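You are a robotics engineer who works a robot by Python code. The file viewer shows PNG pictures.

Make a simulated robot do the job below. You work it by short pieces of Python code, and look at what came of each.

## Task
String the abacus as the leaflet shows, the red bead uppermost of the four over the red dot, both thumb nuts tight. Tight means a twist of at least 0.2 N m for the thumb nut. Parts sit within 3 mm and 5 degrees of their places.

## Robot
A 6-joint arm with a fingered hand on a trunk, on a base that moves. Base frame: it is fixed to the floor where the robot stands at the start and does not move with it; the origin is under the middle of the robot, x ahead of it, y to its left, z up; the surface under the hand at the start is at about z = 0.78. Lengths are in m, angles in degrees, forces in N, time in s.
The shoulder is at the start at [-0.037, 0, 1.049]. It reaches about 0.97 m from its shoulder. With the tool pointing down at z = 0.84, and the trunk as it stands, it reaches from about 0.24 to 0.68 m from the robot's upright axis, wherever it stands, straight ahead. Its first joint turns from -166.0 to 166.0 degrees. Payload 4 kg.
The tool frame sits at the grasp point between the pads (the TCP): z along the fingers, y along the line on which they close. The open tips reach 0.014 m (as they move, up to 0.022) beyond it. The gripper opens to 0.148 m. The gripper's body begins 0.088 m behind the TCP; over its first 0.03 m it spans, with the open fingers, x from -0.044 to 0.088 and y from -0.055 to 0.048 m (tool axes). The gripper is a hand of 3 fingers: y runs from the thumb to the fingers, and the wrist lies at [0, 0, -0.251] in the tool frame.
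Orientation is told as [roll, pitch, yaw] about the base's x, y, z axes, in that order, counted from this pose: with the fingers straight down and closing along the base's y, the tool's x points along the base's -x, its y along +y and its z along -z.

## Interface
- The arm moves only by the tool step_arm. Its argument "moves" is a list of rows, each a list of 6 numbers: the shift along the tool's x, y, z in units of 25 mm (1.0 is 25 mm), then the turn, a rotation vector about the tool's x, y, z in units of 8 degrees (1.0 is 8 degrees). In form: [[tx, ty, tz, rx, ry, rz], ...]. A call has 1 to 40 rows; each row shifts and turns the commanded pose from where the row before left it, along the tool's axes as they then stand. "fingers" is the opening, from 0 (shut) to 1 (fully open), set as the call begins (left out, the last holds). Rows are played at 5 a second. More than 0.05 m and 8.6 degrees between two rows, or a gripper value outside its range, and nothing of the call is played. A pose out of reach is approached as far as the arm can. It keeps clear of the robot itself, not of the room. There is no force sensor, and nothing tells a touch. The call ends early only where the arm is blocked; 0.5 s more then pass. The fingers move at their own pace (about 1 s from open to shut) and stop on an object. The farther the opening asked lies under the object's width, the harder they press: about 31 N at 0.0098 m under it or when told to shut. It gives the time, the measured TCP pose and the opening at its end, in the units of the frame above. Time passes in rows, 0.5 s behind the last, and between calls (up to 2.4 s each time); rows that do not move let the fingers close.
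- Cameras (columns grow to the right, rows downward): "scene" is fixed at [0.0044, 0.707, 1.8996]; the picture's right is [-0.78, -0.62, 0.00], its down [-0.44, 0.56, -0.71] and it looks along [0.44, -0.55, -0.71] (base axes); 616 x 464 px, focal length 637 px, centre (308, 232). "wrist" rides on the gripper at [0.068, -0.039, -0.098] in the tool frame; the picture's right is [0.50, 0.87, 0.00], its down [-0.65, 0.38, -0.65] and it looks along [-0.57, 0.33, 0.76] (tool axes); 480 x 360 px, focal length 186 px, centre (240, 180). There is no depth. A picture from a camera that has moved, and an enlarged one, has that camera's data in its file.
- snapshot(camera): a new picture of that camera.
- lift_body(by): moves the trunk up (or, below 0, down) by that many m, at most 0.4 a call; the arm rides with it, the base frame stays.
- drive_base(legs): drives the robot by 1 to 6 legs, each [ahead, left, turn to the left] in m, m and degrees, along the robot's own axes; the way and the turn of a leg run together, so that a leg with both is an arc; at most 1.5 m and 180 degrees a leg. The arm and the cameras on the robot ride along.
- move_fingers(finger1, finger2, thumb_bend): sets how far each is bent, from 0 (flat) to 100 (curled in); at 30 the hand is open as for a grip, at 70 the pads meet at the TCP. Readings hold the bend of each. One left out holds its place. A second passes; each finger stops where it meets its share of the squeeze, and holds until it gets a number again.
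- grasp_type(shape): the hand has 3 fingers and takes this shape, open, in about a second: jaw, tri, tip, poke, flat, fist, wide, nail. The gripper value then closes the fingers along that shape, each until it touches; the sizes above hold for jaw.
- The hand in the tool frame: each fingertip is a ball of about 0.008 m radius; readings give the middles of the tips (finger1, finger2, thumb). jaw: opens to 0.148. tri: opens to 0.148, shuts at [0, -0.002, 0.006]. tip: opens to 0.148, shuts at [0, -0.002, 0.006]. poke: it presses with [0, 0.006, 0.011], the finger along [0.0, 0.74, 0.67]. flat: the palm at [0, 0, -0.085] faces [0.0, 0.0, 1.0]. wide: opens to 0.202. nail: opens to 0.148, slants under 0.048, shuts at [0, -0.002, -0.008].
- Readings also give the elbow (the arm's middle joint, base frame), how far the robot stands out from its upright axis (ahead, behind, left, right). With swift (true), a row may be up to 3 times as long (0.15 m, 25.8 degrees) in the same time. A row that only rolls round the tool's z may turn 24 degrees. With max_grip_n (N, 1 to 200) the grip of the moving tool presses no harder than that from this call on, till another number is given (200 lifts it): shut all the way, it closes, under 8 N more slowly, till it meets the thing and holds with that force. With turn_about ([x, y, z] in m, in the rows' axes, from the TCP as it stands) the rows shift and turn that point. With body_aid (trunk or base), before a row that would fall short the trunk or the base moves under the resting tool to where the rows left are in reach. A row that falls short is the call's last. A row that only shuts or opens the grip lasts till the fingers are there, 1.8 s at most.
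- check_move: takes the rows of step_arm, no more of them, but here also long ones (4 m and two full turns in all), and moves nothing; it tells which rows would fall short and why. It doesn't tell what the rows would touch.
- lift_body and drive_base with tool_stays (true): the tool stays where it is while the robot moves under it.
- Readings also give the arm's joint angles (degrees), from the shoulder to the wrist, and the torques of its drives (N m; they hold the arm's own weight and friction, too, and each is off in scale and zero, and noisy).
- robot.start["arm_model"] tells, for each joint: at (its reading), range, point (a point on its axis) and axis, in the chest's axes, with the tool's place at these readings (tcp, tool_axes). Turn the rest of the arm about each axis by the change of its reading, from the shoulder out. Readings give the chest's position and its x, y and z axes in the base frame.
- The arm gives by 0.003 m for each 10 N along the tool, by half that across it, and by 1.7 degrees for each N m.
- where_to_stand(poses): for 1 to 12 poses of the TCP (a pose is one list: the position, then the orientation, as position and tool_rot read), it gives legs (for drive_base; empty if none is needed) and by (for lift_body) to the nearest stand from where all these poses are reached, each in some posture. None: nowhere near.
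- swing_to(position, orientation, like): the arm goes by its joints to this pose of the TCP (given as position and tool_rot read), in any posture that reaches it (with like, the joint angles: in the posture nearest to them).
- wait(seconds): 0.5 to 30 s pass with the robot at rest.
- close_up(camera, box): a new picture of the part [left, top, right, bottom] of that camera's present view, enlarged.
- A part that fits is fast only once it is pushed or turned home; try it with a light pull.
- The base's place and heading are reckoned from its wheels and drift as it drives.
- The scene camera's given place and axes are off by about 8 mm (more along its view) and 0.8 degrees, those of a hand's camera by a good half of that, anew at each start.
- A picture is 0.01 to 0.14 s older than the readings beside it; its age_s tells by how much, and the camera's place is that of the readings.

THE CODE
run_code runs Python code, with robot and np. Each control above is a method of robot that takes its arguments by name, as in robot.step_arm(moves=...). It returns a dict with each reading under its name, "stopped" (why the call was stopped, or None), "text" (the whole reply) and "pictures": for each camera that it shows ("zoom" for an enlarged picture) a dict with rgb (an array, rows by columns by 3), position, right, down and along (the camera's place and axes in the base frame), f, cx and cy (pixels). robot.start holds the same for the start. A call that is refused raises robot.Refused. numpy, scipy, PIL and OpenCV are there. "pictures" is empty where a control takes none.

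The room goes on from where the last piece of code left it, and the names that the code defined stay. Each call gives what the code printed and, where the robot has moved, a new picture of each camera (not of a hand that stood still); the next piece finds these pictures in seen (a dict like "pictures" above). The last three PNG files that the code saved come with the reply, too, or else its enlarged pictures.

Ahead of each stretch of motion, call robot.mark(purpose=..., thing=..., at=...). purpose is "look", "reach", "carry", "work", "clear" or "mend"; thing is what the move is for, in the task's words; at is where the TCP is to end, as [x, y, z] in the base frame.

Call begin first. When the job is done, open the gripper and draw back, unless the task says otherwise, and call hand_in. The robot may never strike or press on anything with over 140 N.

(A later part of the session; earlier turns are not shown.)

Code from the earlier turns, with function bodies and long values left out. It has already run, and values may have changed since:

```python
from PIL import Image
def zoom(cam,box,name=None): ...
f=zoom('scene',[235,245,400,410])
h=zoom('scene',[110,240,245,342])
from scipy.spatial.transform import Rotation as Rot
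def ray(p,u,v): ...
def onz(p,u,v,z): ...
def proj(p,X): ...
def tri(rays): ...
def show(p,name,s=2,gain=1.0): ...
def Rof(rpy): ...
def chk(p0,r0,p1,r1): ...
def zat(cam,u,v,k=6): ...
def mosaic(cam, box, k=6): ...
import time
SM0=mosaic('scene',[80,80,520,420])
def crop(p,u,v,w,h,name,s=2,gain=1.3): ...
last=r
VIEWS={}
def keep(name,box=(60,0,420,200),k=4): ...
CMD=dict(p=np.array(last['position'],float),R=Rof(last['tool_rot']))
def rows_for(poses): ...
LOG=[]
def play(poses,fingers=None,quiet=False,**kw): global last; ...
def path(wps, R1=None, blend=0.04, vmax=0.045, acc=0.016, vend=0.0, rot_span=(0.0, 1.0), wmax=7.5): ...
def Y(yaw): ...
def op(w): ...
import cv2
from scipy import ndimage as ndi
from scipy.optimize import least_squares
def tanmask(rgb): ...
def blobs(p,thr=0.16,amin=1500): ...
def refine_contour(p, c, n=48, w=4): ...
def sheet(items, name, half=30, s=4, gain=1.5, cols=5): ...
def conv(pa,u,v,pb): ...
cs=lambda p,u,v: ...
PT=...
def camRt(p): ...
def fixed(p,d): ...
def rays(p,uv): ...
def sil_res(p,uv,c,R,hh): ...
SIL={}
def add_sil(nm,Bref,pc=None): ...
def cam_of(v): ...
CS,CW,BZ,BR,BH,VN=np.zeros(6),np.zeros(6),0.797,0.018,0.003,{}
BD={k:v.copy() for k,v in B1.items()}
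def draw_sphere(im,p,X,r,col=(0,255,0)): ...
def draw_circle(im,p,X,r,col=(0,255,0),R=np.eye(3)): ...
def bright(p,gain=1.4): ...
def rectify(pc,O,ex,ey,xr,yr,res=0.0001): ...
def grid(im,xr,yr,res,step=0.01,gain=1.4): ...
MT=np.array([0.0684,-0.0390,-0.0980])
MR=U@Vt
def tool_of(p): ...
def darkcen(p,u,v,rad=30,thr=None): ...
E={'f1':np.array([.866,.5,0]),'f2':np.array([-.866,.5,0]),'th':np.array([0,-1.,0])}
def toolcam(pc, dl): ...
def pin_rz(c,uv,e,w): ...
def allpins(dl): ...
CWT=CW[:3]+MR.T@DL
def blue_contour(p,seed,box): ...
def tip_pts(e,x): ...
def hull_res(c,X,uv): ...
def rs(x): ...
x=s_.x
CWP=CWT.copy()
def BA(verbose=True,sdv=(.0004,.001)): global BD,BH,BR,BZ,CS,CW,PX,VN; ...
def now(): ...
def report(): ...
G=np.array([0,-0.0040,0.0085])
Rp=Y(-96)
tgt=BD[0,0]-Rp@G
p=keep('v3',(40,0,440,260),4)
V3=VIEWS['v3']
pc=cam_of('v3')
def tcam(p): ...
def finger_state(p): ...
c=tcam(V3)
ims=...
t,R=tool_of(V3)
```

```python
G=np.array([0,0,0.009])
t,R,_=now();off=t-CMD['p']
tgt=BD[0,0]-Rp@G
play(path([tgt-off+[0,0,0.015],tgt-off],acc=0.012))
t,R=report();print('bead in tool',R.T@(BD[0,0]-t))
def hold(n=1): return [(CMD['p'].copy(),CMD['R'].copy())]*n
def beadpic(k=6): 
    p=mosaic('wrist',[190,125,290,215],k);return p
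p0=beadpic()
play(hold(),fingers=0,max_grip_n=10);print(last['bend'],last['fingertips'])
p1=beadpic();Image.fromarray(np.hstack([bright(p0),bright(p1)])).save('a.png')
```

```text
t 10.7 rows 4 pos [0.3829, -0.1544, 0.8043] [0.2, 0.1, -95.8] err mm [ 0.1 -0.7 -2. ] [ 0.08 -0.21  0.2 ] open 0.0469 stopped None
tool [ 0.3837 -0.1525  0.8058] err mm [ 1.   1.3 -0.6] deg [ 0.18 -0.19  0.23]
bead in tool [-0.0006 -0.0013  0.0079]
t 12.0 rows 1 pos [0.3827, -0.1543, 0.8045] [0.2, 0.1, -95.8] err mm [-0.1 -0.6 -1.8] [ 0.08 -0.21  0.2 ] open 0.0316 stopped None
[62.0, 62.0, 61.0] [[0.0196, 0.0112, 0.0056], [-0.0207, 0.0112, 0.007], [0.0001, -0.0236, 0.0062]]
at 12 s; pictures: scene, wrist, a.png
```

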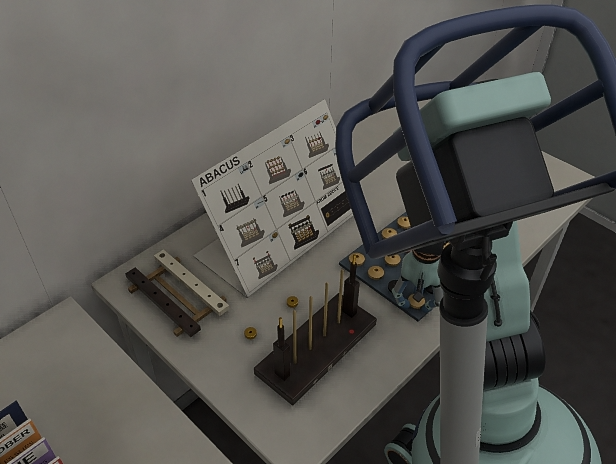

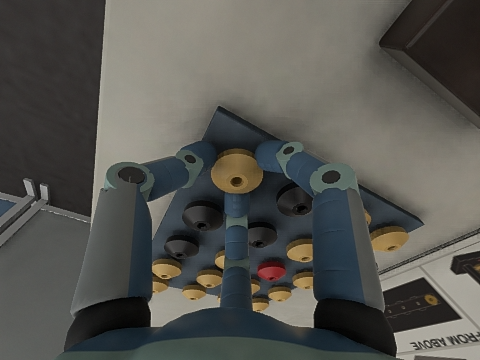

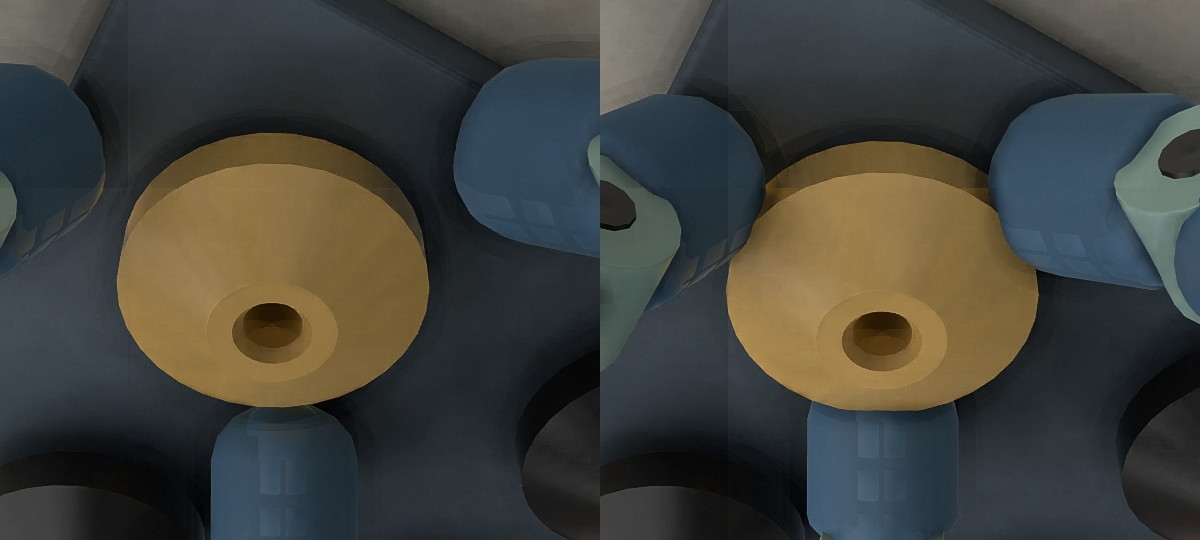

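```python
def edge_find(img,uv,nn,w,sign=0):
    ts=np.arange(-w,w+.01,.5);q=uv[:,None,:]+ts[None,:,None]*nn[:,None,:]-0.5
    v=np.stack([ndi.map_coordinates(img[...,c],[q[...,1],q[...,0]],order=1,mode='nearest') for c in range(img.shape[2])],-1)
    gr=np.gradient(v,axis=1);m=np.linalg.norm(gr,axis=2) if sign==0 else sign*gr.mean(2)
    j=np.clip(m[:,1:-1].argmax(1)+1,1,len(ts)-2);I=np.arange(len(uv));a,b,c=m[I,j-1],m[I,j],m[I,j+1]
    dd=np.clip(0.5*(a-c)/np.minimum(a-2*b+c,-1e-9),-1,1)
    return uv+nn*(ts[j]+.5*dd)[:,None],b,(j>1)&(j<len(ts)-2)
def prep(p,s=1.0): return cv2.GaussianBlur(np.log(p['rgb'].astype(np.float32)+12),(0,0),s)
def axR(a,b): return Rot.from_rotvec([a,b,0]).as_matrix()
def circ(C,R,r,z,th): return C+(np.stack([r*np.cos(th),r*np.sin(th),np.full(len(th),z)],1))@R.T
def circ_res(c,C,R,r,z,uv):
    d=rays(c,uv)@R;o=(c['position']-C)@R;X=o+d*((z-o[2])/d[:,2])[:,None]
    return (np.linalg.norm(X[:,:2],axis=1)-r)/np.linalg.norm(o)*c['f']
def circ_edges(c,img,C,R,r,z,th,w,sign=0,gmin=0.004):
    uv=proj(c,circ(C,R,r,z,th));tg=proj(c,circ(C,R,r,z,th+0.01))-uv;nn=np.stack([tg[:,1],-tg[:,0]],1);nn/=np.linalg.norm(nn,axis=1,keepdims=True)
    nn*=np.sign(((uv-uv.mean(0) if False else uv-proj(c,C+R[:,2]*z))*nn).sum(1))[:,None]
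    e,m,ok=edge_find(img,uv,nn,w,sign);H,W=img.shape[:2]
    return e[ok&(m>gmin)&(e[:,0]>3)&(e[:,1]>3)&(e[:,0]<W-3)&(e[:,1]<H-3)]
# shape from the picture before closing (tool frame: z points down)
c0=tcam(p0);img=prep(p0);t,R=tool_of(p0);C=R.T@(BD[0,0]-t);az=np.arctan2(-0.5,0.866)
TH=np.linspace(0,2*np.pi,60,endpoint=False);near=az+np.linspace(-1.0,1.0,24)
sh=np.array([0.0034,0.0105,0.0074,0.0045]);I3=np.eye(3)
for w in(12,6,3):
    obs=[circ_edges(c0,img,C,I3,BR,-sh[0],TH,w),circ_edges(c0,img,C,I3,BR,sh[0],near,w),circ_edges(c0,img,C,I3,sh[2],-sh[1],TH,w),circ_edges(c0,img,C,I3,sh[3],-sh[1],TH,w)]
    s_=least_squares(lambda x:np.concatenate([circ_res(c0,x[:3],I3,r,z,o) for (r,z),o in zip([(BR,-x[3]),(BR,x[3]),(x[5],-x[4]),(x[6],-x[4])],obs)]),np.r_[C,sh],x_scale=.001,loss='cauchy');C,sh=s_.x[:3],s_.x[3:]
print(C,sh,np.median(np.abs(s_.fun)),R.T@(BD[0,0]-t))
SH=sh.copy()
def bead_in_hand(p=None,C0=None,draw=None):
    p=p or zat('wrist',237,170,6);c=tcam(p);img=prep(p);x=np.r_[GH if C0 is None else C0,0,0]
    far=az+np.pi+np.linspace(-1.45,1.45,40);nr=az+np.linspace(-0.55,0.55,16)
    M=[(BR,-SH[0],np.r_[far,nr]),(BR,SH[0],nr),(SH[2],-SH[1],TH),(SH[3],-SH[1],TH)]
    best=None
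    for w in(14,8,4,2.5):
        obs=[circ_edges(c,img,x[:3],axR(*x[3:]),r,z,th,w if k==0 else min(w,7)) for k,(r,z,th) in enumerate(M)]
        if w==14: obs[1:]=[o[:0] for o in obs[1:]]
        s=least_squares(lambda x:np.concatenate([circ_res(c,x[:3],axR(*x[3:]),r,z,o) for (r,z,_),o in zip(M,obs)]+[x[3:]/(0.01 if w==14 else 0.2)]),x,x_scale=[.001]*3+[.02]*2,loss='cauchy');x=s.x
    q=float((np.abs(s.fun)<1.2).sum()/sum(len(m[2]) for m in M))
    if draw:
        im=bright(p,1.6)
        for r,z,_ in M: draw_circle(im,c,x[:3]+axR(*x[3:])[:,2]*z,r,R=axR(*x[3:]))
        Image.fromarray(im).save(draw)
    return x[:3],axR(*x[3:]),np.degrees(x[3:]),q
GH=np.array([0,0,0.008])
print(bead_in_hand(p1,draw='a.png'))
```

```text
[ 0.0002 -0.0003  0.0086] [0.0032 0.01   0.0075 0.0046] 0.18104576075505918 [-0.0006 -0.0013  0.0079]
(array([0.0001, 0.0009, 0.008 ]), array([[ 1.    ,  0.    ,  0.0041],
       [ 0.    ,  1.    , -0.0075],
       [-0.0041,  0.0075,  1.    ]]), array([0.4324, 0.2341]), 0.953125)
at 12 s; pictures: a.png
```

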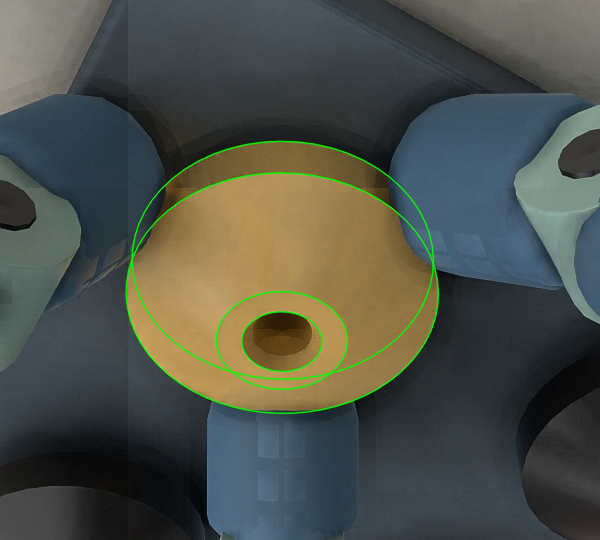

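```python
SC=cam_of('S')
AB={'r4':(1480+234/2.5,980+391/2.5),'r2':(950+1089/2.5,1250+118/2.5),'r1':(950+841/2.5,1250+331/2.5),'r3':cs(f,668,212),'sL':(950+631/2.5,1250+444/2.5),'sR':(1480+417/2.5,980+169/2.5),
'f1':cs(f,489,662),'f2':cs(f,575,583),'f3':cs(f,656,508),'f4':cs(f,735,435),'dot':cs(f,807,487),'bFLb':cs(f,477,903),'bFLt':cs(f,477,870),'bBLt':cs(f,259,693),'bBLb':cs(f,259,722),'bFRt':cs(f,949,413),'bFRb':cs(f,948,443),'bBRt':cs(f,734,269),
'qL1':(950+676/2.5,1250+946/2.5),'qL2':(950+521/2.5,1250+826/2.5),'qL3':(950+770/2.5,1250+863/2.5),'qR1':(1480+421/2.5,980+659/2.5),'qR2':(1480+267/2.5,980+565/2.5),'qR3':(1480+496/2.5,980+595/2.5),'qL1b':cs(f,430,763),'qR1b':cs(f,809,408),'cL':(950+635/2.5,1250+576/2.5),'cR':(1480+406/2.5,980+301/2.5)}
sheet([(SM0,*uv,k) for k,uv in AB.items()],'a.png',half=20,s=5,cols=7,gain=1.9)
def vert(c,uv_foot,z0,uv_top):
    P=onz(c,*uv_foot,z0);o,d=ray(c,*uv_top);t=((P-o)[:2]@d[:2])/(d[:2]@d[:2]);X=o+d*t;return P,X[2],np.linalg.norm((X-P)[:2])
for k in('bFL','bBL','bFR'): print(k,vert(SC,AB[k+'b'],0.781,AB[k+'t']))
for zb in(0.797,0.799):
    for k in '1234': print(zb,k,vert(SC,AB['f'+k],zb,AB['r'+k]))
    print(vert(SC,AB['qL1b'],zb,AB['qL1']),vert(SC,AB['qR1b'],zb,AB['qR1']))
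```

```text
bFL (array([0.4346, 0.213 , 0.781 ]), np.float64(0.8029113739911402), np.float64(0.00016207500500438248))
bBL (array([0.5431, 0.2076, 0.781 ]), np.float64(0.799624964103157), np.float64(0.0009346767379763353))
bFR (array([ 0.4226, -0.0564,  0.781 ]), np.float64(0.799681141995104), np.float64(0.0012062543565628467))
0.797 1 (array([0.4884, 0.1427, 0.797 ]), np.float64(0.9683995425699624), np.float64(9.012733050125204e-05))
0.797 2 (array([0.4861, 0.0959, 0.797 ]), np.float64(0.9678741031818354), np.float64(0.0006385781236552362))
0.797 3 (array([0.4841, 0.0501, 0.797 ]), np.float64(0.9675577637451569), np.float64(0.0005977020002608502))
0.797 4 (array([0.4819, 0.0037, 0.797 ]), np.float64(0.9679442936125355), np.float64(0.00025222722758030974))
(array([0.4773, 0.1884, 0.797 ]), np.float64(0.8980105921502957), np.float64(0.00025413650199772574)) (array([ 0.4678, -0.0249,  0.797 ]), np.float64(0.8984835875205552), np.float64(0.00018220339148673596))
0.799 1 (array([0.4875, 0.1437, 0.799 ]), np.float64(0.9700899798376179), np.float64(8.996455257158156e-05))
0.799 2 (array([0.4853, 0.097 , 0.799 ]), np.float64(0.9695654894394955), np.float64(0.0006374247950884729))
0.799 3 (array([0.4832, 0.0513, 0.799 ]), np.float64(0.969249721339816), np.float64(0.0005966224975879796))
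0.799 4 (array([0.4811, 0.005 , 0.799 ]), np.float64(0.9696355531000703), np.float64(0.00025177168290058143))
(array([0.4764, 0.1893, 0.799 ]), np.float64(0.8998281580875616), np.float64(0.0002536775089994161)) (array([ 0.467 , -0.0236,  0.799 ]), np.float64(0.9003002991863509), np.float64(0.0001818743160478356))
at 12 s; pictures: a.png
```

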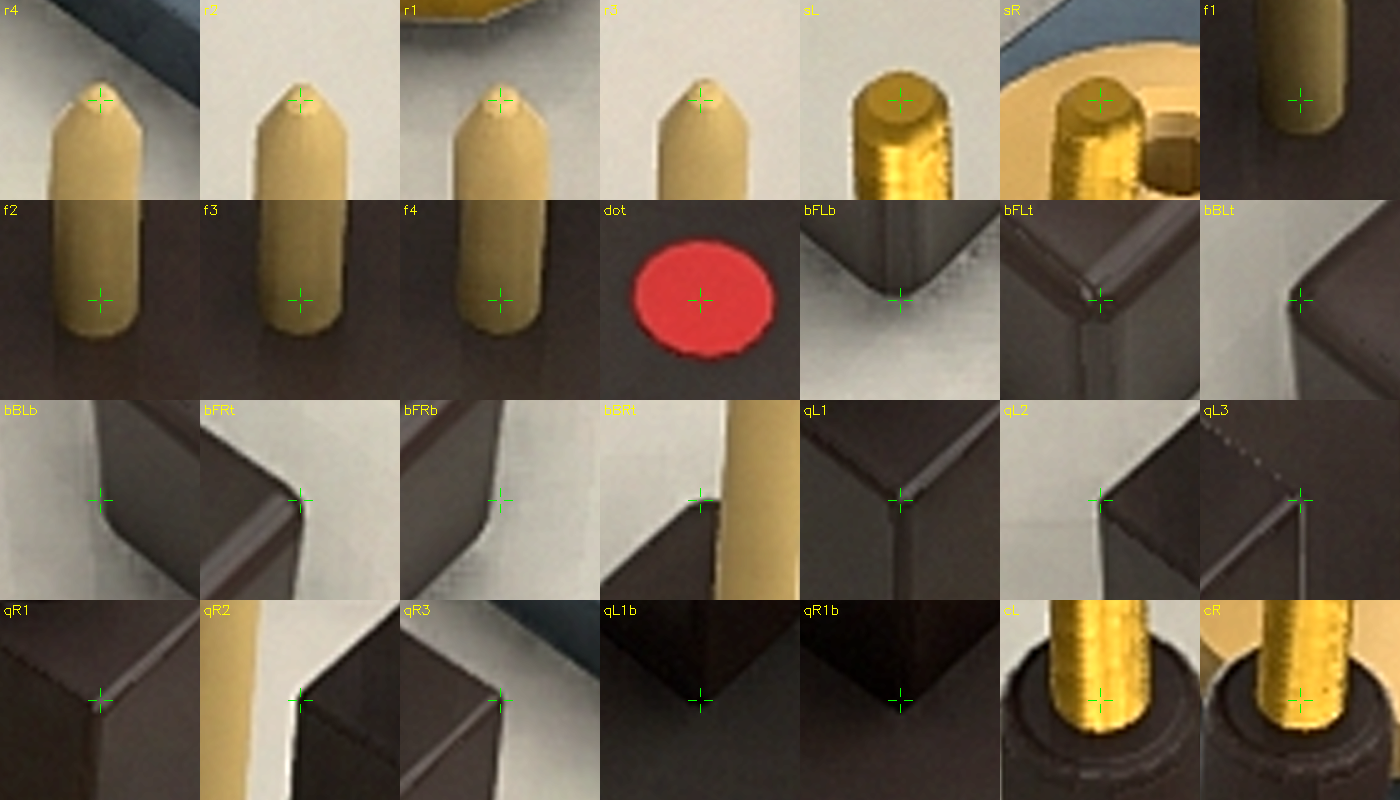

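```python
def path(wps,R1=None,blend=0.04,vmax=0.045,acc=0.016,vend=0.0,rot_span=(0.0,1.0),wmax=8.2,start=None,nmin=1):
    # polyline with rounded corners, trapezoid speed (m per row); the turn is spread over rot_span of the way, evenly in time
    p_,R0_=start or (CMD['p'],CMD['R'])
    P=[p_]+[np.array(w,float) for w in wps];pts=[P[0]]
    for k in range(1,len(P)-1):
        a,b,c=P[k-1],P[k],P[k+1]; bl=blend[k-1] if hasattr(blend,'__len__') else blend
        bl=bl if hasattr(bl,'__len__') else (bl,bl)
        la,lc=np.linalg.norm(a-b),np.linalg.norm(c-b)
        da=min(bl[0],la*(0.9 if k==1 else 0.5));dc=min(bl[1],lc*(0.9 if k==len(P)-2 else 0.5))
        A=b+(a-b)/la*da;C=b+(c-b)/lc*dc
        for t in np.linspace(0,1,15): pts.append((1-t)**2*A+2*t*(1-t)*b+t*t*C)
    pts.append(P[-1]);pts=np.array(pts)
    s=np.r_[0,np.cumsum(np.linalg.norm(np.diff(pts,axis=0),axis=1))];L=max(s[-1],1e-7)
    R1=R0_ if R1 is None else R1;rv=Rot.from_matrix(R1@R0_.T).as_rotvec();ang=np.degrees(np.linalg.norm(rv))
    a0,a1=acc if hasattr(acc,'__len__') else (acc,acc)
    ss=np.linspace(0,L,600);v=np.minimum(vmax,np.minimum(np.sqrt(2*a0*ss+1e-12),np.sqrt(vend**2+2*a1*(L-ss)+1e-12)))
    tt=np.r_[0,np.cumsum(np.diff(ss)/(0.5*(v[1:]+v[:-1])))];T=tt[-1]
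    ta,tb=np.interp(np.array(rot_span)*L,ss,tt)/T
    n=max(nmin,int(np.ceil(T)),int(np.ceil(ang/wmax/(tb-ta))))
    fr=np.arange(1,n+1)/n;si=np.interp(fr*T,tt,ss);u=np.clip((fr-ta)/(tb-ta),0,1)
    return [(np.array([np.interp(a,s,pts[:,j]) for j in range(3)]),Rot.from_rotvec(rv*b).as_matrix()@R0_) for a,b in zip(si,u)]
ABC=np.array([0.4826,0.0767]);ABA=np.radians(87.3);ZT=0.973;PITCH=0.046;POST=0.106;ZS=0.985
def abx(s): return ABC+s*np.array([np.cos(ABA),np.sin(ABA)])
def rod(k): return np.r_[abx((2.5-k)*PITCH),ZT]
def hand_spheres(dr=0.0,bead=False):
    S=[]
    for e in E.values():
        for r_,z_,a in[(.033+dr,.008,.0105),(.041+dr,0,.0105),(.047+dr*.8,-.008,.011),(.052+dr*.6,-.024,.010),(.058+dr*.4,-.04,.013),(.05,-.06,.012),(.042,-.08,.013)]: S.append(np.r_[e*r_+[0,0,z_],a])
    S+=[[0,0,-.125,.05],[.078,-.043,-.104,.016],[.055,-.031,-.112,.012]]
    if bead: S+=[[.012*np.cos(q),.012*np.sin(q),.008,.007] for q in np.arange(8)*np.pi/4]
    return np.array(S)
def obstacles():
    O=[(rod(k)[:2],ZT,.003,'rod%d'%k) for k in(1,2,3,4)]
    for s in(POST,-POST): O+=[(abx(s),ZS,.003,'stud'),(abx(s),ZS-.024,.0065,'round'),(abx(s),0.904,.016,'post')]
    return O
def clear(poses,bead=False,dr=0.0,start=None):
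    S=hand_spheres(dr,bead);best=(9,);pa,Ra=start or (CMD['p'],CMD['R'])
    for n,(pb,Rb) in enumerate(poses):
        for t in np.linspace(0,1,6):
            X=pa+(pb-pa)*t+S[:,:3]@(Rb if t>.5 else Ra).T
            for xy,zt,r_,nm in obstacles():
                dd=np.hypot(np.maximum(np.linalg.norm(X[:,:2]-xy,axis=1)-r_,0),np.maximum(X[:,2]-zt,0))-S[:,3]
                if dd.min()<best[0]: best=(round(float(dd.min()),4),nm,n,int(dd.argmin()))
        pa,Ra=pb,Rb
    return best
RA=Y(np.degrees(ABA)-180)
hov=rod(4)+[0,0,0.042]
p_=CMD['p']
ps_=path([p_+[0,0,0.06],[hov[0]-0.03,hov[1]-0.075,1.025],hov],RA,blend=[(0.035,0.05),0.05],rot_span=(0.15,0.9))
print(len(ps_),clear(ps_,True));print(robot.check_move(moves=rows_for(ps_))['text'].split('\n')[0])
assert clear(ps_,True)[0]>0.008
robot.mark(purpose='carry',thing='tan bead to the right-hand rod',at=list(map(float,rod(4))))
play(ps_);report()
print(bead_in_hand())
p=keep('v4',(120,0,360,240),6);show(p,'a.png',1,1.4)
Image.fromarray(bright(zat('scene',335,250,6))).resize((1232,928),Image.LANCZOS).save('b.png')
```

```text
10 (0.0089, 'stud', 6, 0)
every row is in reach
t 14.5 rows 10 pos [0.4783, 0.0101, 1.0141] [0.1, -0.1, -92.6] err mm [-1.   2.3 -0.9] [-0.1 -0.1  0.1] open 0.0319 stopped None
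tool [0.4779 0.0109 1.0138] err mm [-1.5  3.2 -1.2] deg [-0.09 -0.22  0.24]
(array([-0.    ,  0.0012,  0.008 ]), array([[ 1.    ,  0.    ,  0.0081],
       [ 0.    ,  1.    , -0.0067],
       [-0.0081,  0.0067,  0.9999]]), array([0.3847, 0.4632]), 0.9427083333333334)
at 14 s; pictures: scene, wrist, a.png, b.png
```

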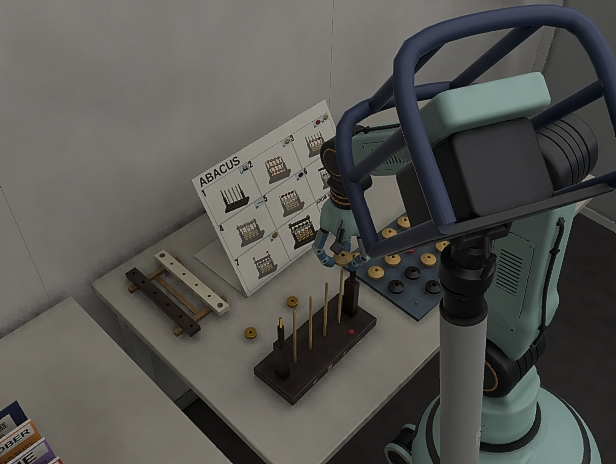

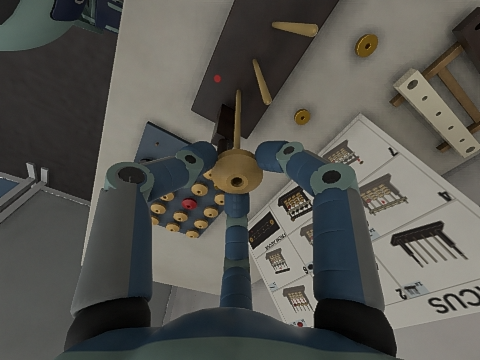

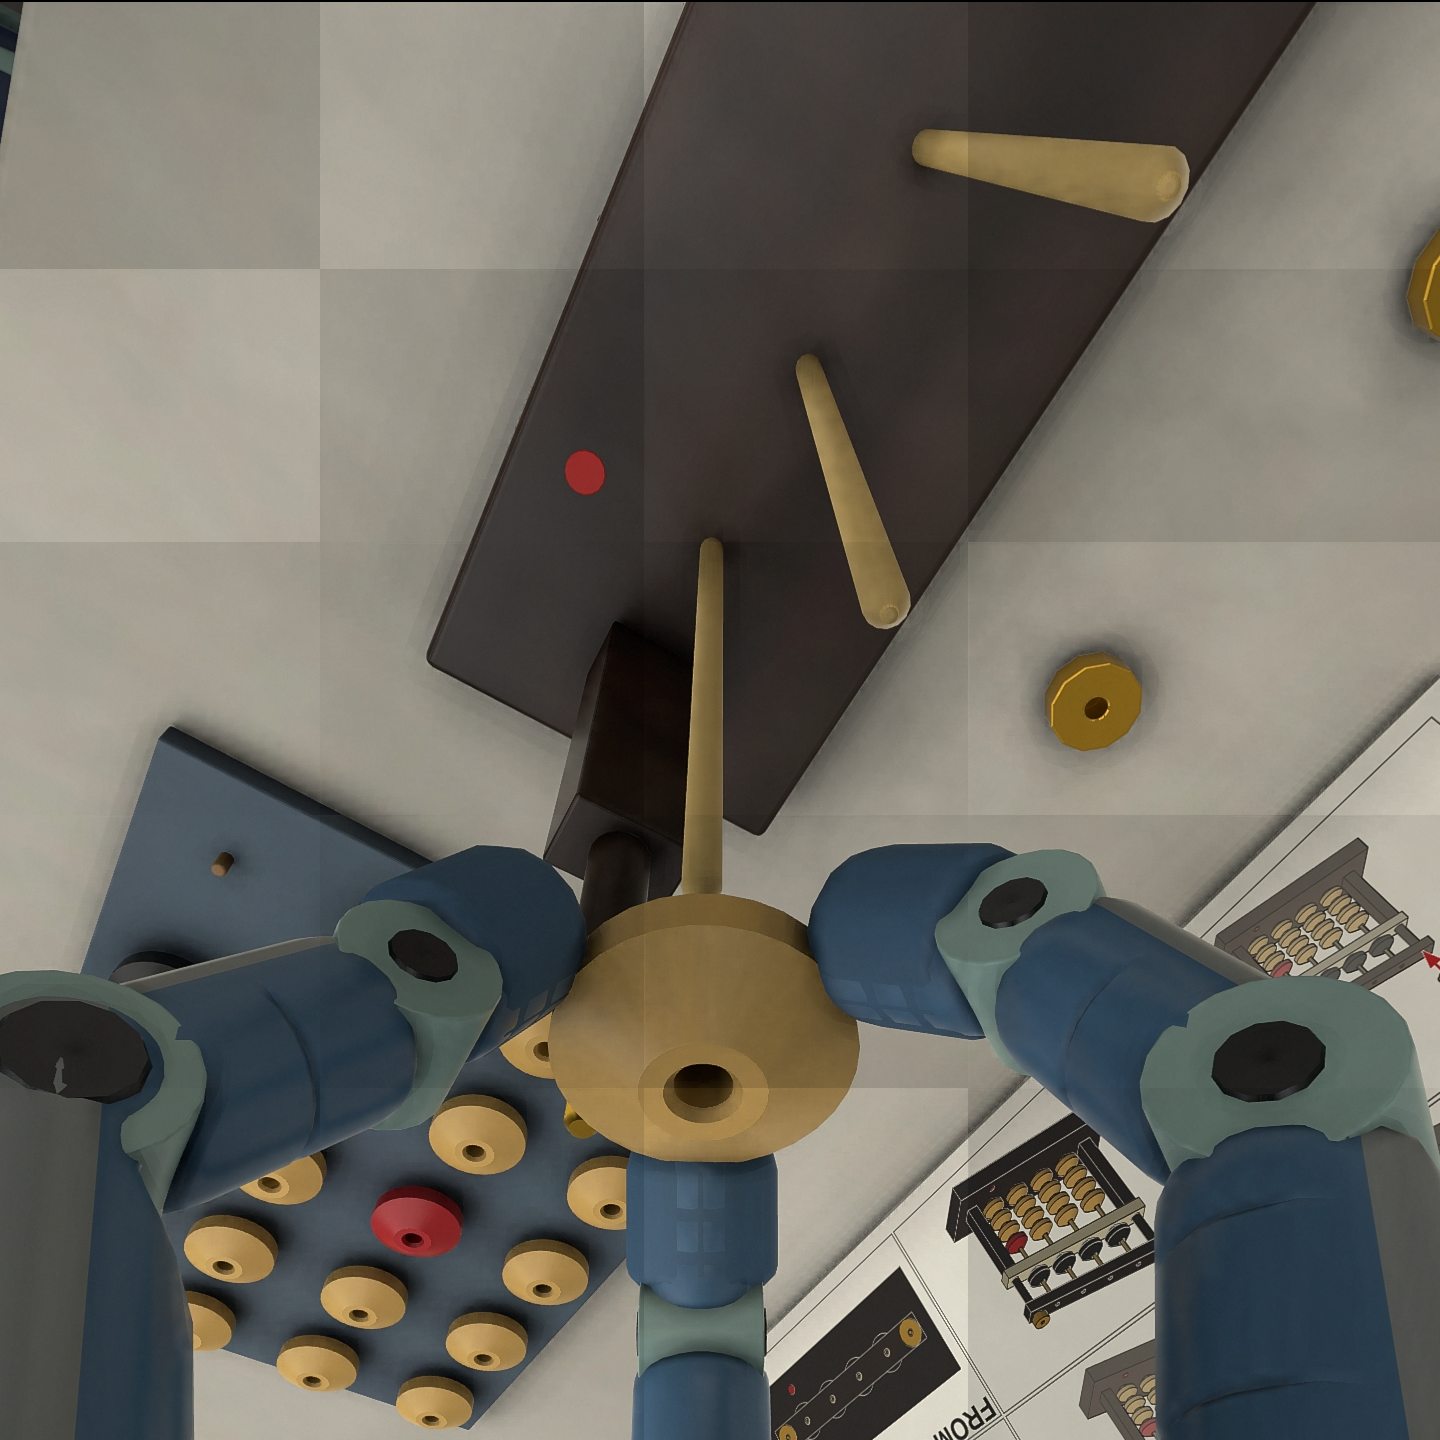

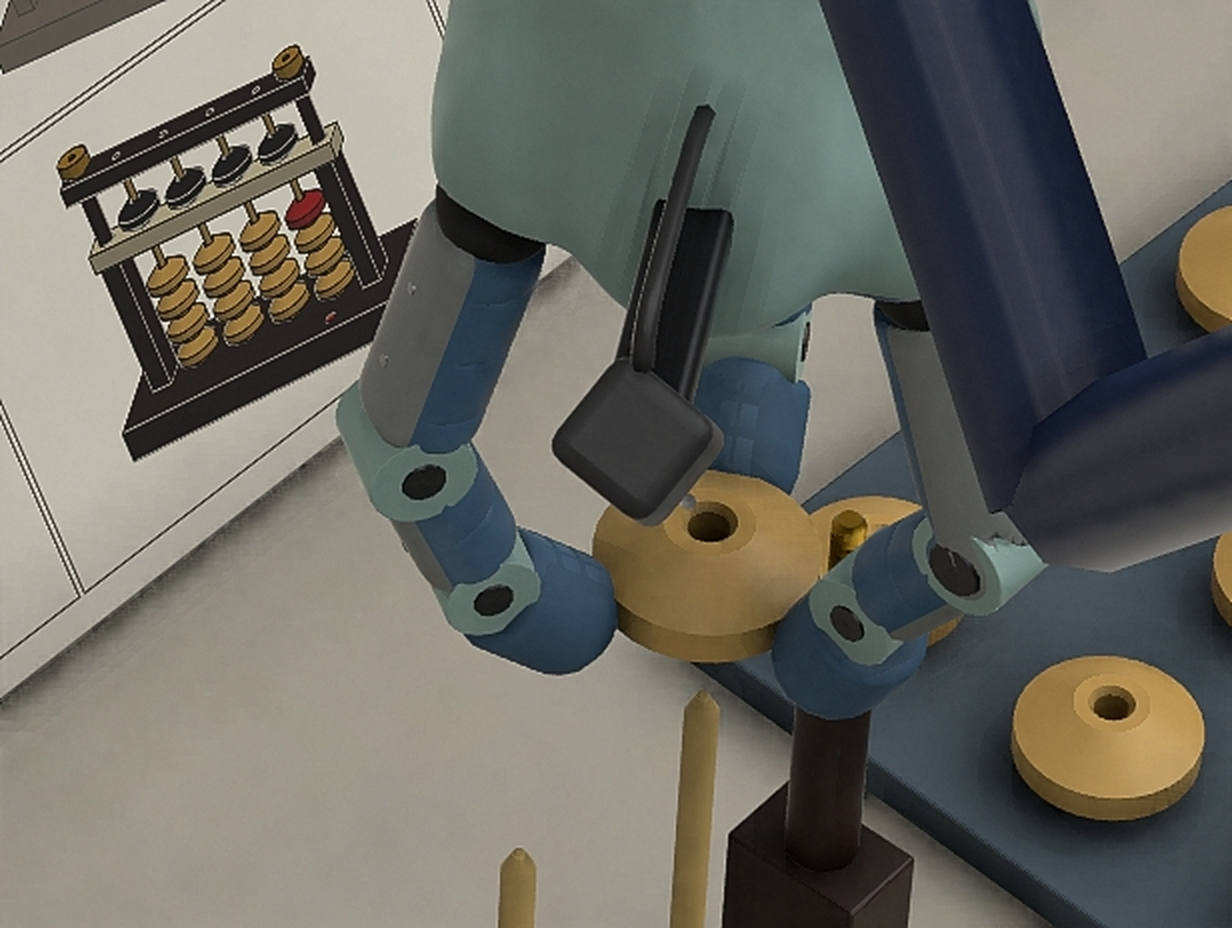

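```python
V4=VIEWS['v4'];V4w=keep('v4w',(300,10,480,190),6)
AB['r3']=(AB['r3'][0]+.6,AB['r3'][1]-1.8);AB['dot']=(AB['dot'][0]+.7,AB['dot'][1]-.4);AB['r2']=(AB['r2'][0]+.2,AB['r2'][1]-.6);AB['r4']=(AB['r4'][0],AB['r4'][1]-.5)
PT['r2']={'S':AB['r2'],'v4':(1166,186)};PT['r3']={'S':AB['r3'],'v4':(889.5,613.5)};PT['dot']={'S':AB['dot'],'v4':(585,472.5)}
PT['nutR']['v4']=(1097,708.5);PT['lBL']['v4']=(1432,717);PT['ldot']['v4']=(792,1389.5)
PT['qR1']={'S':AB['qR1'],'v4':(579,795)}
pc=fixed(V4w,CW);extra={}
for k in('nutL','beam0','beam1'):
    uv=proj(pc,PX[k]);extra[k]=darkcen(V4w,*np.round(uv),{'nutL':22,'beam0':50,'beam1':26}[k])[0];print(k,uv,extra[k])
sheet([(V4,*o['v4'],k) for k,o in PT.items() if 'v4' in o]+[(V4w,*uv,k) for k,uv in extra.items()],'a.png',half=30,s=4,cols=5)
show(V4w,'b.png',1,1.4)
```

```text
nutL [397.6082 228.835 ] [404.3624 219.6932]
beam0 [662.8978 458.8841] [675.0253 447.6997]
beam1 [735.5845 540.1042] [747.5734 530.6028]
at 14 s; pictures: a.png, b.png
```

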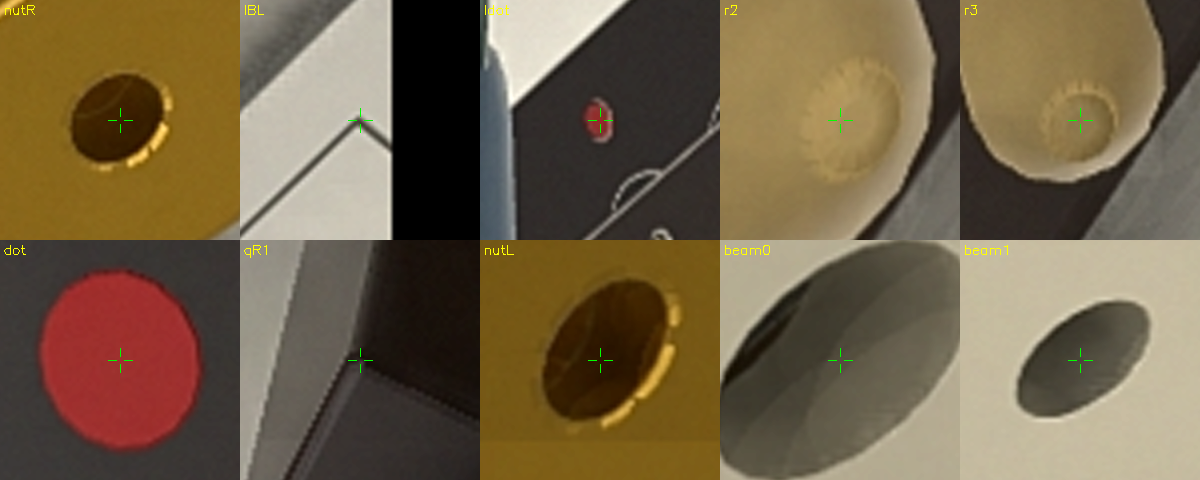

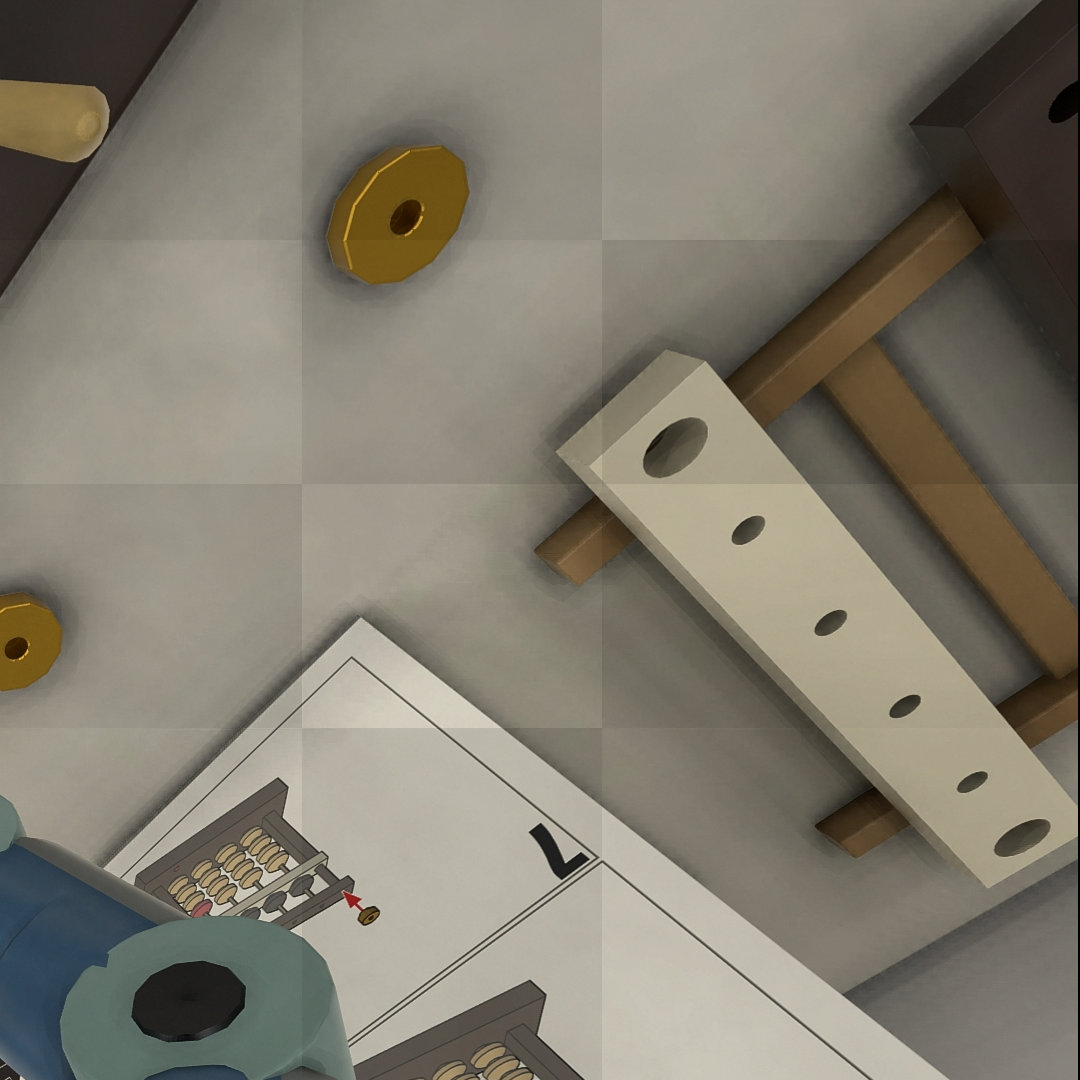

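```python
w4=lambda u,v:conv(V4w,u,v,V4)
PT['r2']['v4']=(1168.5,186);PT['r3']['v4']=(889.5,614)
PT['nutL']['v4']=w4(405.5,217);PT['beam0']['v4']=w4(675,447.7);PT['beam1']['v4']=w4(748.2,530.2)
for k,uv,s0 in(('beam2',(831,623),(787,408)),('beam3',(905,706),(673,310)),('beam4',(972,782),(563,214)),('beam5',(1022,838),(476,140))):
    big=k=='beam5';a=cs(h,*s0)
    PT[k]={'S':tuple(darkcen(SM0,*np.round(a),32 if big else 20)[0]),'v4':w4(*darkcen(V4w,*uv,42 if big else 24)[0])}
PT['beam0']['S']=tuple(darkcen(SM0,*np.round(PT['beam0']['S']),34)[0])
pc=cam_of('v4')
for b in blobs(V4):
    X=onz(pc,*b['cen'],BZ);k=min(BD,key=lambda k:np.linalg.norm(BD[k][:2]-X[:2]))
    if b['hull']<1.014 and b['fill']>1.005 and not b['edge'] and np.linalg.norm(X-BD[k])<.012:
        uv=refine_contour(V4,b['c'],40);SIL['v4',k]=uv[uv[:,1]<b['cen'][1]+15];print(k,end=' ')
BA(sdv=(.001,.0015))
def tool_from_cam(pc):
    R,t=camRt(pc);Rc=MR@Rot.from_rotvec(CW[3:6]).as_matrix();Rt=R@Rc.T;return t-Rt@(MT+MR@CW[:3]),Rt
for v,li in(('v2',0),('v3',1),('v4',-1)):
    t,R=tool_from_cam(cam_of(v));print(v,t,'true-cmd',np.round((t-LOG[li][0])*1000,1),np.round(Rot.from_matrix(R@LOG[li][1].T).as_rotvec(degrees=True),2),'pic-cmd',np.round((tool_of(VIEWS[v])[0]-LOG[li][0])*1000,1),'read-cmd',np.round((VIEWS[v]['tcp']-LOG[li][0])*1000,1))
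for k in PX: print(k,PX[k])
SC=cam_of('S');zt=(PX['r2'][2]+PX['r3'][2])/2
for k in('r1','r2','r3','r4'): print(k,onz(SC,*AB[k],zt))
```

```text
(2, 1) (2, 2) (1, 3) (3, 2) (2, 3) (3, 3) (3, 4) sil rms 0.3171991233643512 pt rms 0.3061370636889566 bias -0.20862257844184534
CS [ 0.0023 -0.0042 -0.0022  0.0091 -0.0083 -0.0209] 
CW [ 0.0027 -0.0041 -0.0024  0.0014 -0.0013 -0.0027] sd [0.0007 0.0005 0.0005 0.001  0.0025 0.0028] shift from prior (tool) [-0.0001  0.0006  0.    ]
bead z,R,hh [0.7974 0.0184 0.0034] [0.0011 0.0001 0.    ]
{'v1': array([ 0.2,  0.3, -0.1, -1.2,  0.4,  0.4]), 'v2': array([ 0.2, -0.3,  0.1,  0.8,  0.2, -1.9]), 'v3': array([-0.2, -0.5, -0.1, -1. ,  2.7, -0.4]), 'v4': array([ 0.2,  0.8,  0.5,  1.5, -5.3,  1.7])}
[('tFL', 'S', array([1.8, 0.4]))]
v2 [ 0.4299 -0.1857  0.9795] true-cmd [-0.1 -0.7 -0.5] [ 0.   -0.26 -0.15] pic-cmd [ 0.2 -0.8 -0.1] read-cmd [ 0.2 -1.  -2.3]
v3 [ 0.3864 -0.1531  0.8372] true-cmd [-0.3  1.2  0.4] [ 0.13 -0.25  0.27] pic-cmd [-0.3  0.8  0.6] read-cmd [ 0.6  1.5 -0.4]
v4 [0.4778 0.0101 1.0139] true-cmd [-1.5  2.3 -1.1] [-0.09 -0.03 -0.03] pic-cmd [-1.5  3.2 -1.2] read-cmd [-1.   2.3 -0.9]
nutR [0.6011 0.0185 0.7901]
nutL [0.6141 0.1418 0.7898]
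beam0 [0.7078 0.1384 0.8029]
beam1 [0.745  0.1351 0.8029]
bar0 [0.7151 0.218  0.8029]
bar1 [0.7519 0.2148 0.803 ]
bar2 [0.7978 0.2108 0.8031]
bar3 [0.8434 0.2066 0.8032]
tFL [ 0.356  -0.1207  0.7865]
tBL [ 0.5939 -0.1441  0.7867]
tBR [ 0.5644 -0.4414  0.7878]
lBL [0.6919 0.0619 0.7887]
lBR [ 0.6683 -0.3396  0.7891]
lM [ 0.7629 -0.2107  0.9408]
ldot [ 0.6811 -0.3042  0.8079]
r2 [0.4827 0.1007 0.9736]
r3 [0.4807 0.0547 0.9736]
dot [0.4427 0.0102 0.8034]
qR1 [ 0.4639 -0.0189  0.9055]
beam2 [0.7905 0.131  0.803 ]
beam3 [0.8363 0.127  0.8031]
beam4 [0.8821 0.1229 0.8031]
beam5 [0.919  0.1197 0.8031]
r1 [0.4847 0.1468 0.9736]
r2 [0.4828 0.1007 0.9736]
r3 [0.4809 0.0548 0.9736]
r4 [0.4787 0.0087 0.9736]
at 14 s; pictures: none, as the robot has not moved
```

```python
SC=cam_of('S');ZT=float(zt);rr_=np.array([onz(SC,*AB[k],ZT) for k in('r1','r2','r3','r4')]);ABC=rr_.mean(0)[:2];ABA=np.arctan2(*(rr_[0]-rr_[3])[1::-1]);print(ABC,np.degrees(ABA))
def abR(): return np.array([[np.sin(ABA),np.cos(ABA),0],[-np.cos(ABA),np.sin(ABA),0],[0,0,1]])  # columns: q (back), s (left), z
def toab(X): return (np.asarray(X)-np.r_[ABC,0])@abR()
def frab(X): return np.asarray(X)@abR().T+np.r_[ABC,0]
def online(c,uv):  # point of the ray on the abacus' middle plane
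    o,d=ray(c,*uv);o=toab(o);d=d@abR();return o-d*o[0]/d[0]
for k in('sL','sR','cL','cR','f1','f2','f3','f4'): print(k,online(SC,AB[k]))
for k in('qL1','qL2','qL3','qR1','qR2','qR3'): print(k,toab(onz(SC,*AB[k],PX['qR1'][2])))
for k in('bFLt','bBLt','bFRt','bBRt','dot'): print(k,toab(onz(SC,*AB[k],.8030)))
print(toab(PX['dot']))
```

```text
[0.4818 0.0778] 87.51215442687112
sL [0.     0.106  0.9862]
sR [ 0.     -0.106   0.9867]
cL [0.     0.1061 0.9602]
cR [ 0.     -0.1061  0.9609]
f1 [0.     0.069  0.8031]
f2 [0.     0.0223 0.8028]
f3 [ 0.     -0.0233  0.803 ]
f4 [ 0.     -0.0695  0.803 ]
qL1 [-0.014   0.115   0.9055]
qL2 [0.0129 0.1151 0.9055]
qL3 [-0.0142  0.098   0.9055]
qR1 [-0.0137 -0.0977  0.9055]
qR2 [ 0.0127 -0.0965  0.9055]
qR3 [-0.0141 -0.1136  0.9055]
bFLt [-0.0544  0.1338  0.803 ]
bBLt [0.0522 0.1341 0.803 ]
bFRt [-0.0541 -0.1331  0.803 ]
bBRt [ 0.0533 -0.1324  0.803 ]
dot [-0.0359 -0.0694  0.803 ]
[-0.0361 -0.0692  0.8034]
at 14 s; pictures: none, as the robot has not moved
```

```python
ZS=0.9865;ZC=0.9605;ZQ=0.9055;ZB=0.803
STATE=dict(beads={1:0,2:0,3:0,4:0},beam=False,bar=False,black=set())
def ab_curves(o):
    # o: camera in abacus frame -> points, tangents, kind
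    P=[];T=[];K=[]
    def cyl(s,r,z0,z1,n,kind):
        c=np.array([0,s]);d=c-o[:2];L=np.linalg.norm(d)
        if L<r*2: return
        d/=L;nn=np.array([-d[1],d[0]])
        for sg in(1,-1):
            q=c+sg*nn*r*np.sqrt(1-(r/L)**2)-d*r*r/L
            for z in np.linspace(z0,z1,n): P.append([*q,z]);T.append([0,0,1]);K.append(kind)
    def cir(q,s,z,r,n,kind,a0=0,a1=2*np.pi):
        for a in np.linspace(a0,a1,n,endpoint=False): P.append([q+r*np.cos(a),s+r*np.sin(a),z]);T.append([-np.sin(a),np.cos(a),0]);K.append(kind)
    def lin(a,b,n,kind):
        a,b=np.array(a),np.array(b)
        for t in np.linspace(0,1,n): P.append(a+(b-a)*t);T.append((b-a)/np.linalg.norm(b-a));K.append(kind)
    for k in(1,2,3,4):
        z0=ZB+0.005+0.02*STATE['beads'][k]
        if STATE['beam']: z0=ZQ+0.016+(0.02 if k in STATE['black'] else 0)
        if not STATE['bar']: cyl((2.5-k)*PITCH,0.003,z0,ZT-0.008,24,'rod%d'%k)
    for s in(POST,-POST):
        cyl(s,0.003,ZC+(0.018 if STATE['bar'] else 0.004),ZS-0.002,10,'stud')
        if not STATE['bar']: cyl(s,0.0065,ZQ+(0.016 if STATE['beam'] else 0.004),ZC-0.003,10,'round')
    cir(-0.036,-0.069,ZB+.0003,0.0045,16,'dot')
    for sg in(1,-1):
        out=o[0]*sg>0.055
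        lin([sg*(0.055 if out else .0547),-0.128,0.7815 if out else ZB-0.001],[sg*(0.055 if out else .0547),0.128,0.7815 if out else ZB-0.001],30,'base')
        out=o[1]*sg>0.135
        if not out: lin([-0.05,sg*.1347,ZB-0.001],[0.05,sg*.1347,ZB-0.001],12,'end')
    return np.array(P),np.array(T,float),np.array(K)
def occluded(o,P,spheres):
    d=P-o;L=np.linalg.norm(d,axis=1);d=d/L[:,None];v=spheres[:,:3]-o;t=d@v.T
    dist=np.sqrt(np.maximum((v*v).sum(1)[None]-t*t,0));return ((dist<spheres[:,3])&(t>0)&(t<L[:,None]-0.004)).any(1)
def dense_hand(bead):
    S=hand_spheres()[:21].reshape(3,7,4);out=[]
    for f_ in S:
        for a,b in zip(f_[:-1],f_[1:]):
            for t in(0,.33,.66): q=a+(b-a)*t;out.append(q+[0,0,0,.002])
        q=f_[0].copy();q[:2]*=0.8;out.append(q)
    if bead: out+=[[.0125*np.cos(q),.0125*np.sin(q),.008,.0085] for q in np.arange(12)*np.pi/6]+[[0,0,.008,.014]]
    return np.array(out)
def tiles(centres,k): return [zat('wrist',u,v,k) for u,v in centres]
def track(pics,t0=None,Rg=None,bead=True,draw=None,extra=None,coarse=0.004,sdr=0.004,sdz=0.0015,curves=None):
    t0=CMD['p'] if t0 is None else t0;Rg=CMD['R'] if Rg is None else Rg;curves=curves or ab_curves
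    A=abR();ta=toab(t0);Ra=A.T@Rg;cs_=[tcam(p) for p in pics];ims=[prep(p,1.0) for p in pics];imb=[prep(p,2.5) for p in pics]
    def pose(x): return ta+x[:3],Rot.from_rotvec(x[3:]).as_matrix()@Ra
    H=dense_hand(bead)
    if extra is not None: H=np.vstack([H,extra])
    def model(x):
        t,R=pose(x);o=t+R@cs_[0]['position'];P,T,K=curves(o);Pt=(P-t)@R
        vis=~occluded(cs_[0]['position'],Pt,H)&((Pt-cs_[0]['position'])@cs_[0]['along']>0.03);return P[vis],T[vis],K[vis]
    def pr(c,x,P,T):
        t,R=pose(x);uv=proj(c,(P-t)@R);tg=proj(c,(P+T*1e-4-t)@R)-uv;nn=np.stack([tg[:,1],-tg[:,0]],1);return uv,nn/np.linalg.norm(nn,axis=1,keepdims=True)
    def inside(im,uv,m): return (uv[:,0]>m)&(uv[:,1]>m)&(uv[:,0]<im.shape[1]-m)&(uv[:,1]<im.shape[0]-m)
    x=np.zeros(6);P,T,K=model(x)
    if coarse:
        grs=[(np.gradient(im,axis=1),np.gradient(im,axis=0)) for im in imb];best=(-1,)
        for dx in np.arange(-coarse,coarse+1e-6,.0004):
            for dy in np.arange(-coarse,coarse+1e-6,.0004):
                sc=0;xx=np.r_[dx,dy,0,0,0,0]
                for c,im,(gx,gy) in zip(cs_,imb,grs):
                    uv,nn=pr(c,xx,P,T);ok=inside(im,uv,2);u=uv[ok].astype(int)
                    sc+=np.minimum(np.linalg.norm(gx[u[:,1],u[:,0]]*nn[ok,:1]+gy[u[:,1],u[:,0]]*nn[ok,1:],axis=1),0.12).sum()
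                if sc>best[0]: best=(sc,xx)
        x=best[1]
    for w in(8,5,3,2.5):
        P,T,K=model(x);obs=[]
        for c,im in zip(cs_,ims):
            uv,nn=pr(c,x,P,T);ok=inside(im,uv,w+3);I=np.nonzero(ok)[0]
            if len(I)==0: obs.append((I,uv[I],nn[I]));continue
            e,m,ok=edge_find(im,uv[I],nn[I],w);ok&=m>0.008;obs.append((I[ok],e[ok],nn[I][ok]))
        def rs(x):
            t,R=pose(x);return np.concatenate([((proj(c,(P[I]-t)@R)-e)*nn).sum(1) for c,(I,e,nn) in zip(cs_,obs)]+[x[:3]/[.004,.004,sdz]*2,x[3:]/sdr*2])
        s=least_squares(rs,x,x_scale=[.001]*3+[.005]*3,loss='cauchy',f_scale=1.0);x=s.x
    t,R=pose(x);r=s.fun[:-6];Ks=np.concatenate([K[I] for I,_,_ in obs]);good=np.abs(r)<1.5
    J=s.jac;sd=np.sqrt(np.diag(np.linalg.inv(J.T@J)))
    info=dict(n={str(k):int((good&(Ks==k)).sum()) for k in np.unique(Ks)},med=round(float(np.median(np.abs(r))),2),sd=np.round(sd[:3]*1000,2))
    if draw:
        out=[]
        for c,p in zip(cs_,pics):
            im=bright(p,1.5);uv,_=pr(c,x,P,T)
            for u,v in uv[inside(im,uv,0)]: cv2.circle(im,(int((u-.5)*16),int((v-.5)*16)),20,(0,255,0),-1,cv2.LINE_AA,4)
            out.append(im)
        while len(out)%2: out.append(out[0]*0)
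        Image.fromarray(np.vstack([np.hstack(out[k:k+2]) for k in range(0,len(out),2)])).save(draw)
    return frab(t),A@R,info
ABT=[(215,42),(325,42),(215,125),(325,125)]
t0=time.time();pics=tiles(ABT,4);print(time.time()-t0)
t,R,info=track(pics,draw='a.png');print(t,np.round(Rot.from_matrix(R@CMD['R'].T).as_rotvec(degrees=True),2),info,time.time()-t0)
```

```text
2.5950684547424316
[0.4779 0.0101 1.0152] [-0.03 -0.05 -0.01] {'n': {'base': 46, 'dot': 9, 'end': 9, 'rod2': 48, 'rod3': 62, 'rod4': 48, 'round': 5}, 'med': 0.12, 'sd': array([0.08, 0.06, 0.24])} 4.165508270263672
at 14 s; pictures: a.png
```

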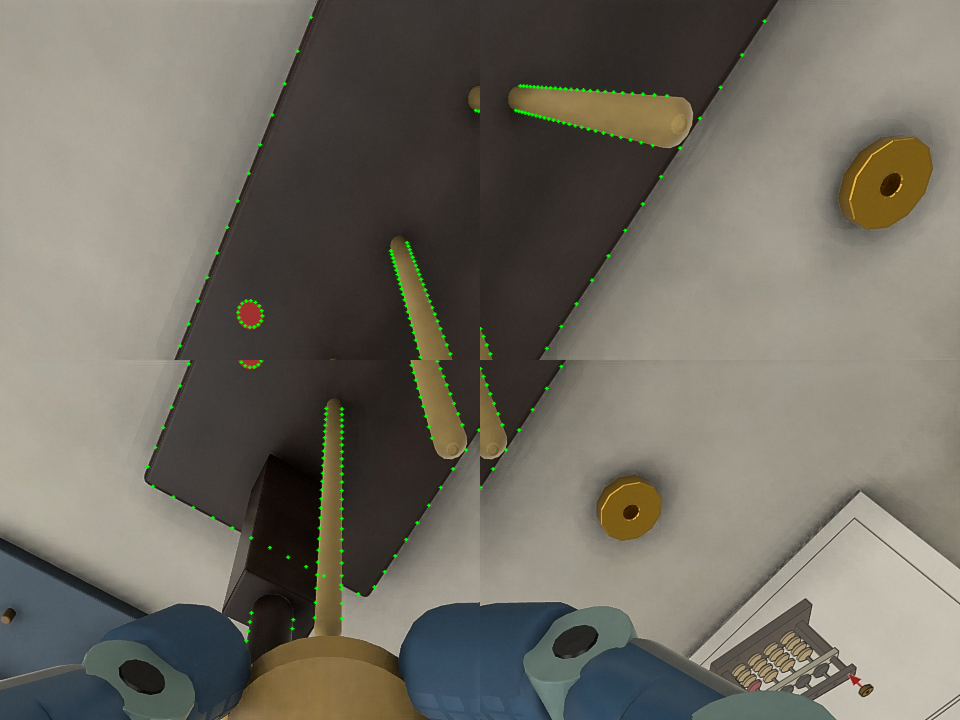

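```python
def bead_err(k,t,R,bh,Rb):
    bot=t+R@(bh+Rb[:,2]*0.008);return bot-rod(k)
bh,Rb,tilt,q=bead_in_hand()
e=bead_err(4,t,R,bh,Rb);print(e)
RA=Y(np.degrees(ABA)-180)
play(path([np.r_[CMD['p'][:2]-e[:2],ZT+0.0215]],RA,acc=0.008));report()
t,R,info=track(tiles(ABT,4),draw='a.png');print(t,np.round((t-CMD['p'])*1000,1),info);print('bead - rod',bead_err(4,t,R,bh,Rb)*1000)
Image.fromarray(bright(zat('scene',335,255,6))).resize((1232,928),Image.LANCZOS).save('b.png')
```

```text
[0.0004 0.001  0.0255]
t 15.6 rows 4 pos [0.479, 0.0064, 0.9934] [0.2, 0.0, -92.6] err mm [ 0.  -0.4 -1.7] [-0.01 -0.2  -0.11] open 0.0319 stopped None
tool [0.4784 0.0071 0.9948] err mm [-0.6  0.3 -0.3] deg [ 0.15 -0.17 -0.03]
[0.478  0.0086 0.9952] [-1.   1.8  0.2] {'n': {'base': 41, 'dot': 9, 'end': 9, 'rod2': 48, 'rod3': 66, 'rod4': 42}, 'med': 0.14, 'sd': array([0.08, 0.05, 0.22])}
bead - rod [ 0.542  -0.4904  5.5383]
at 16 s; pictures: scene, wrist, a.png, b.png
```

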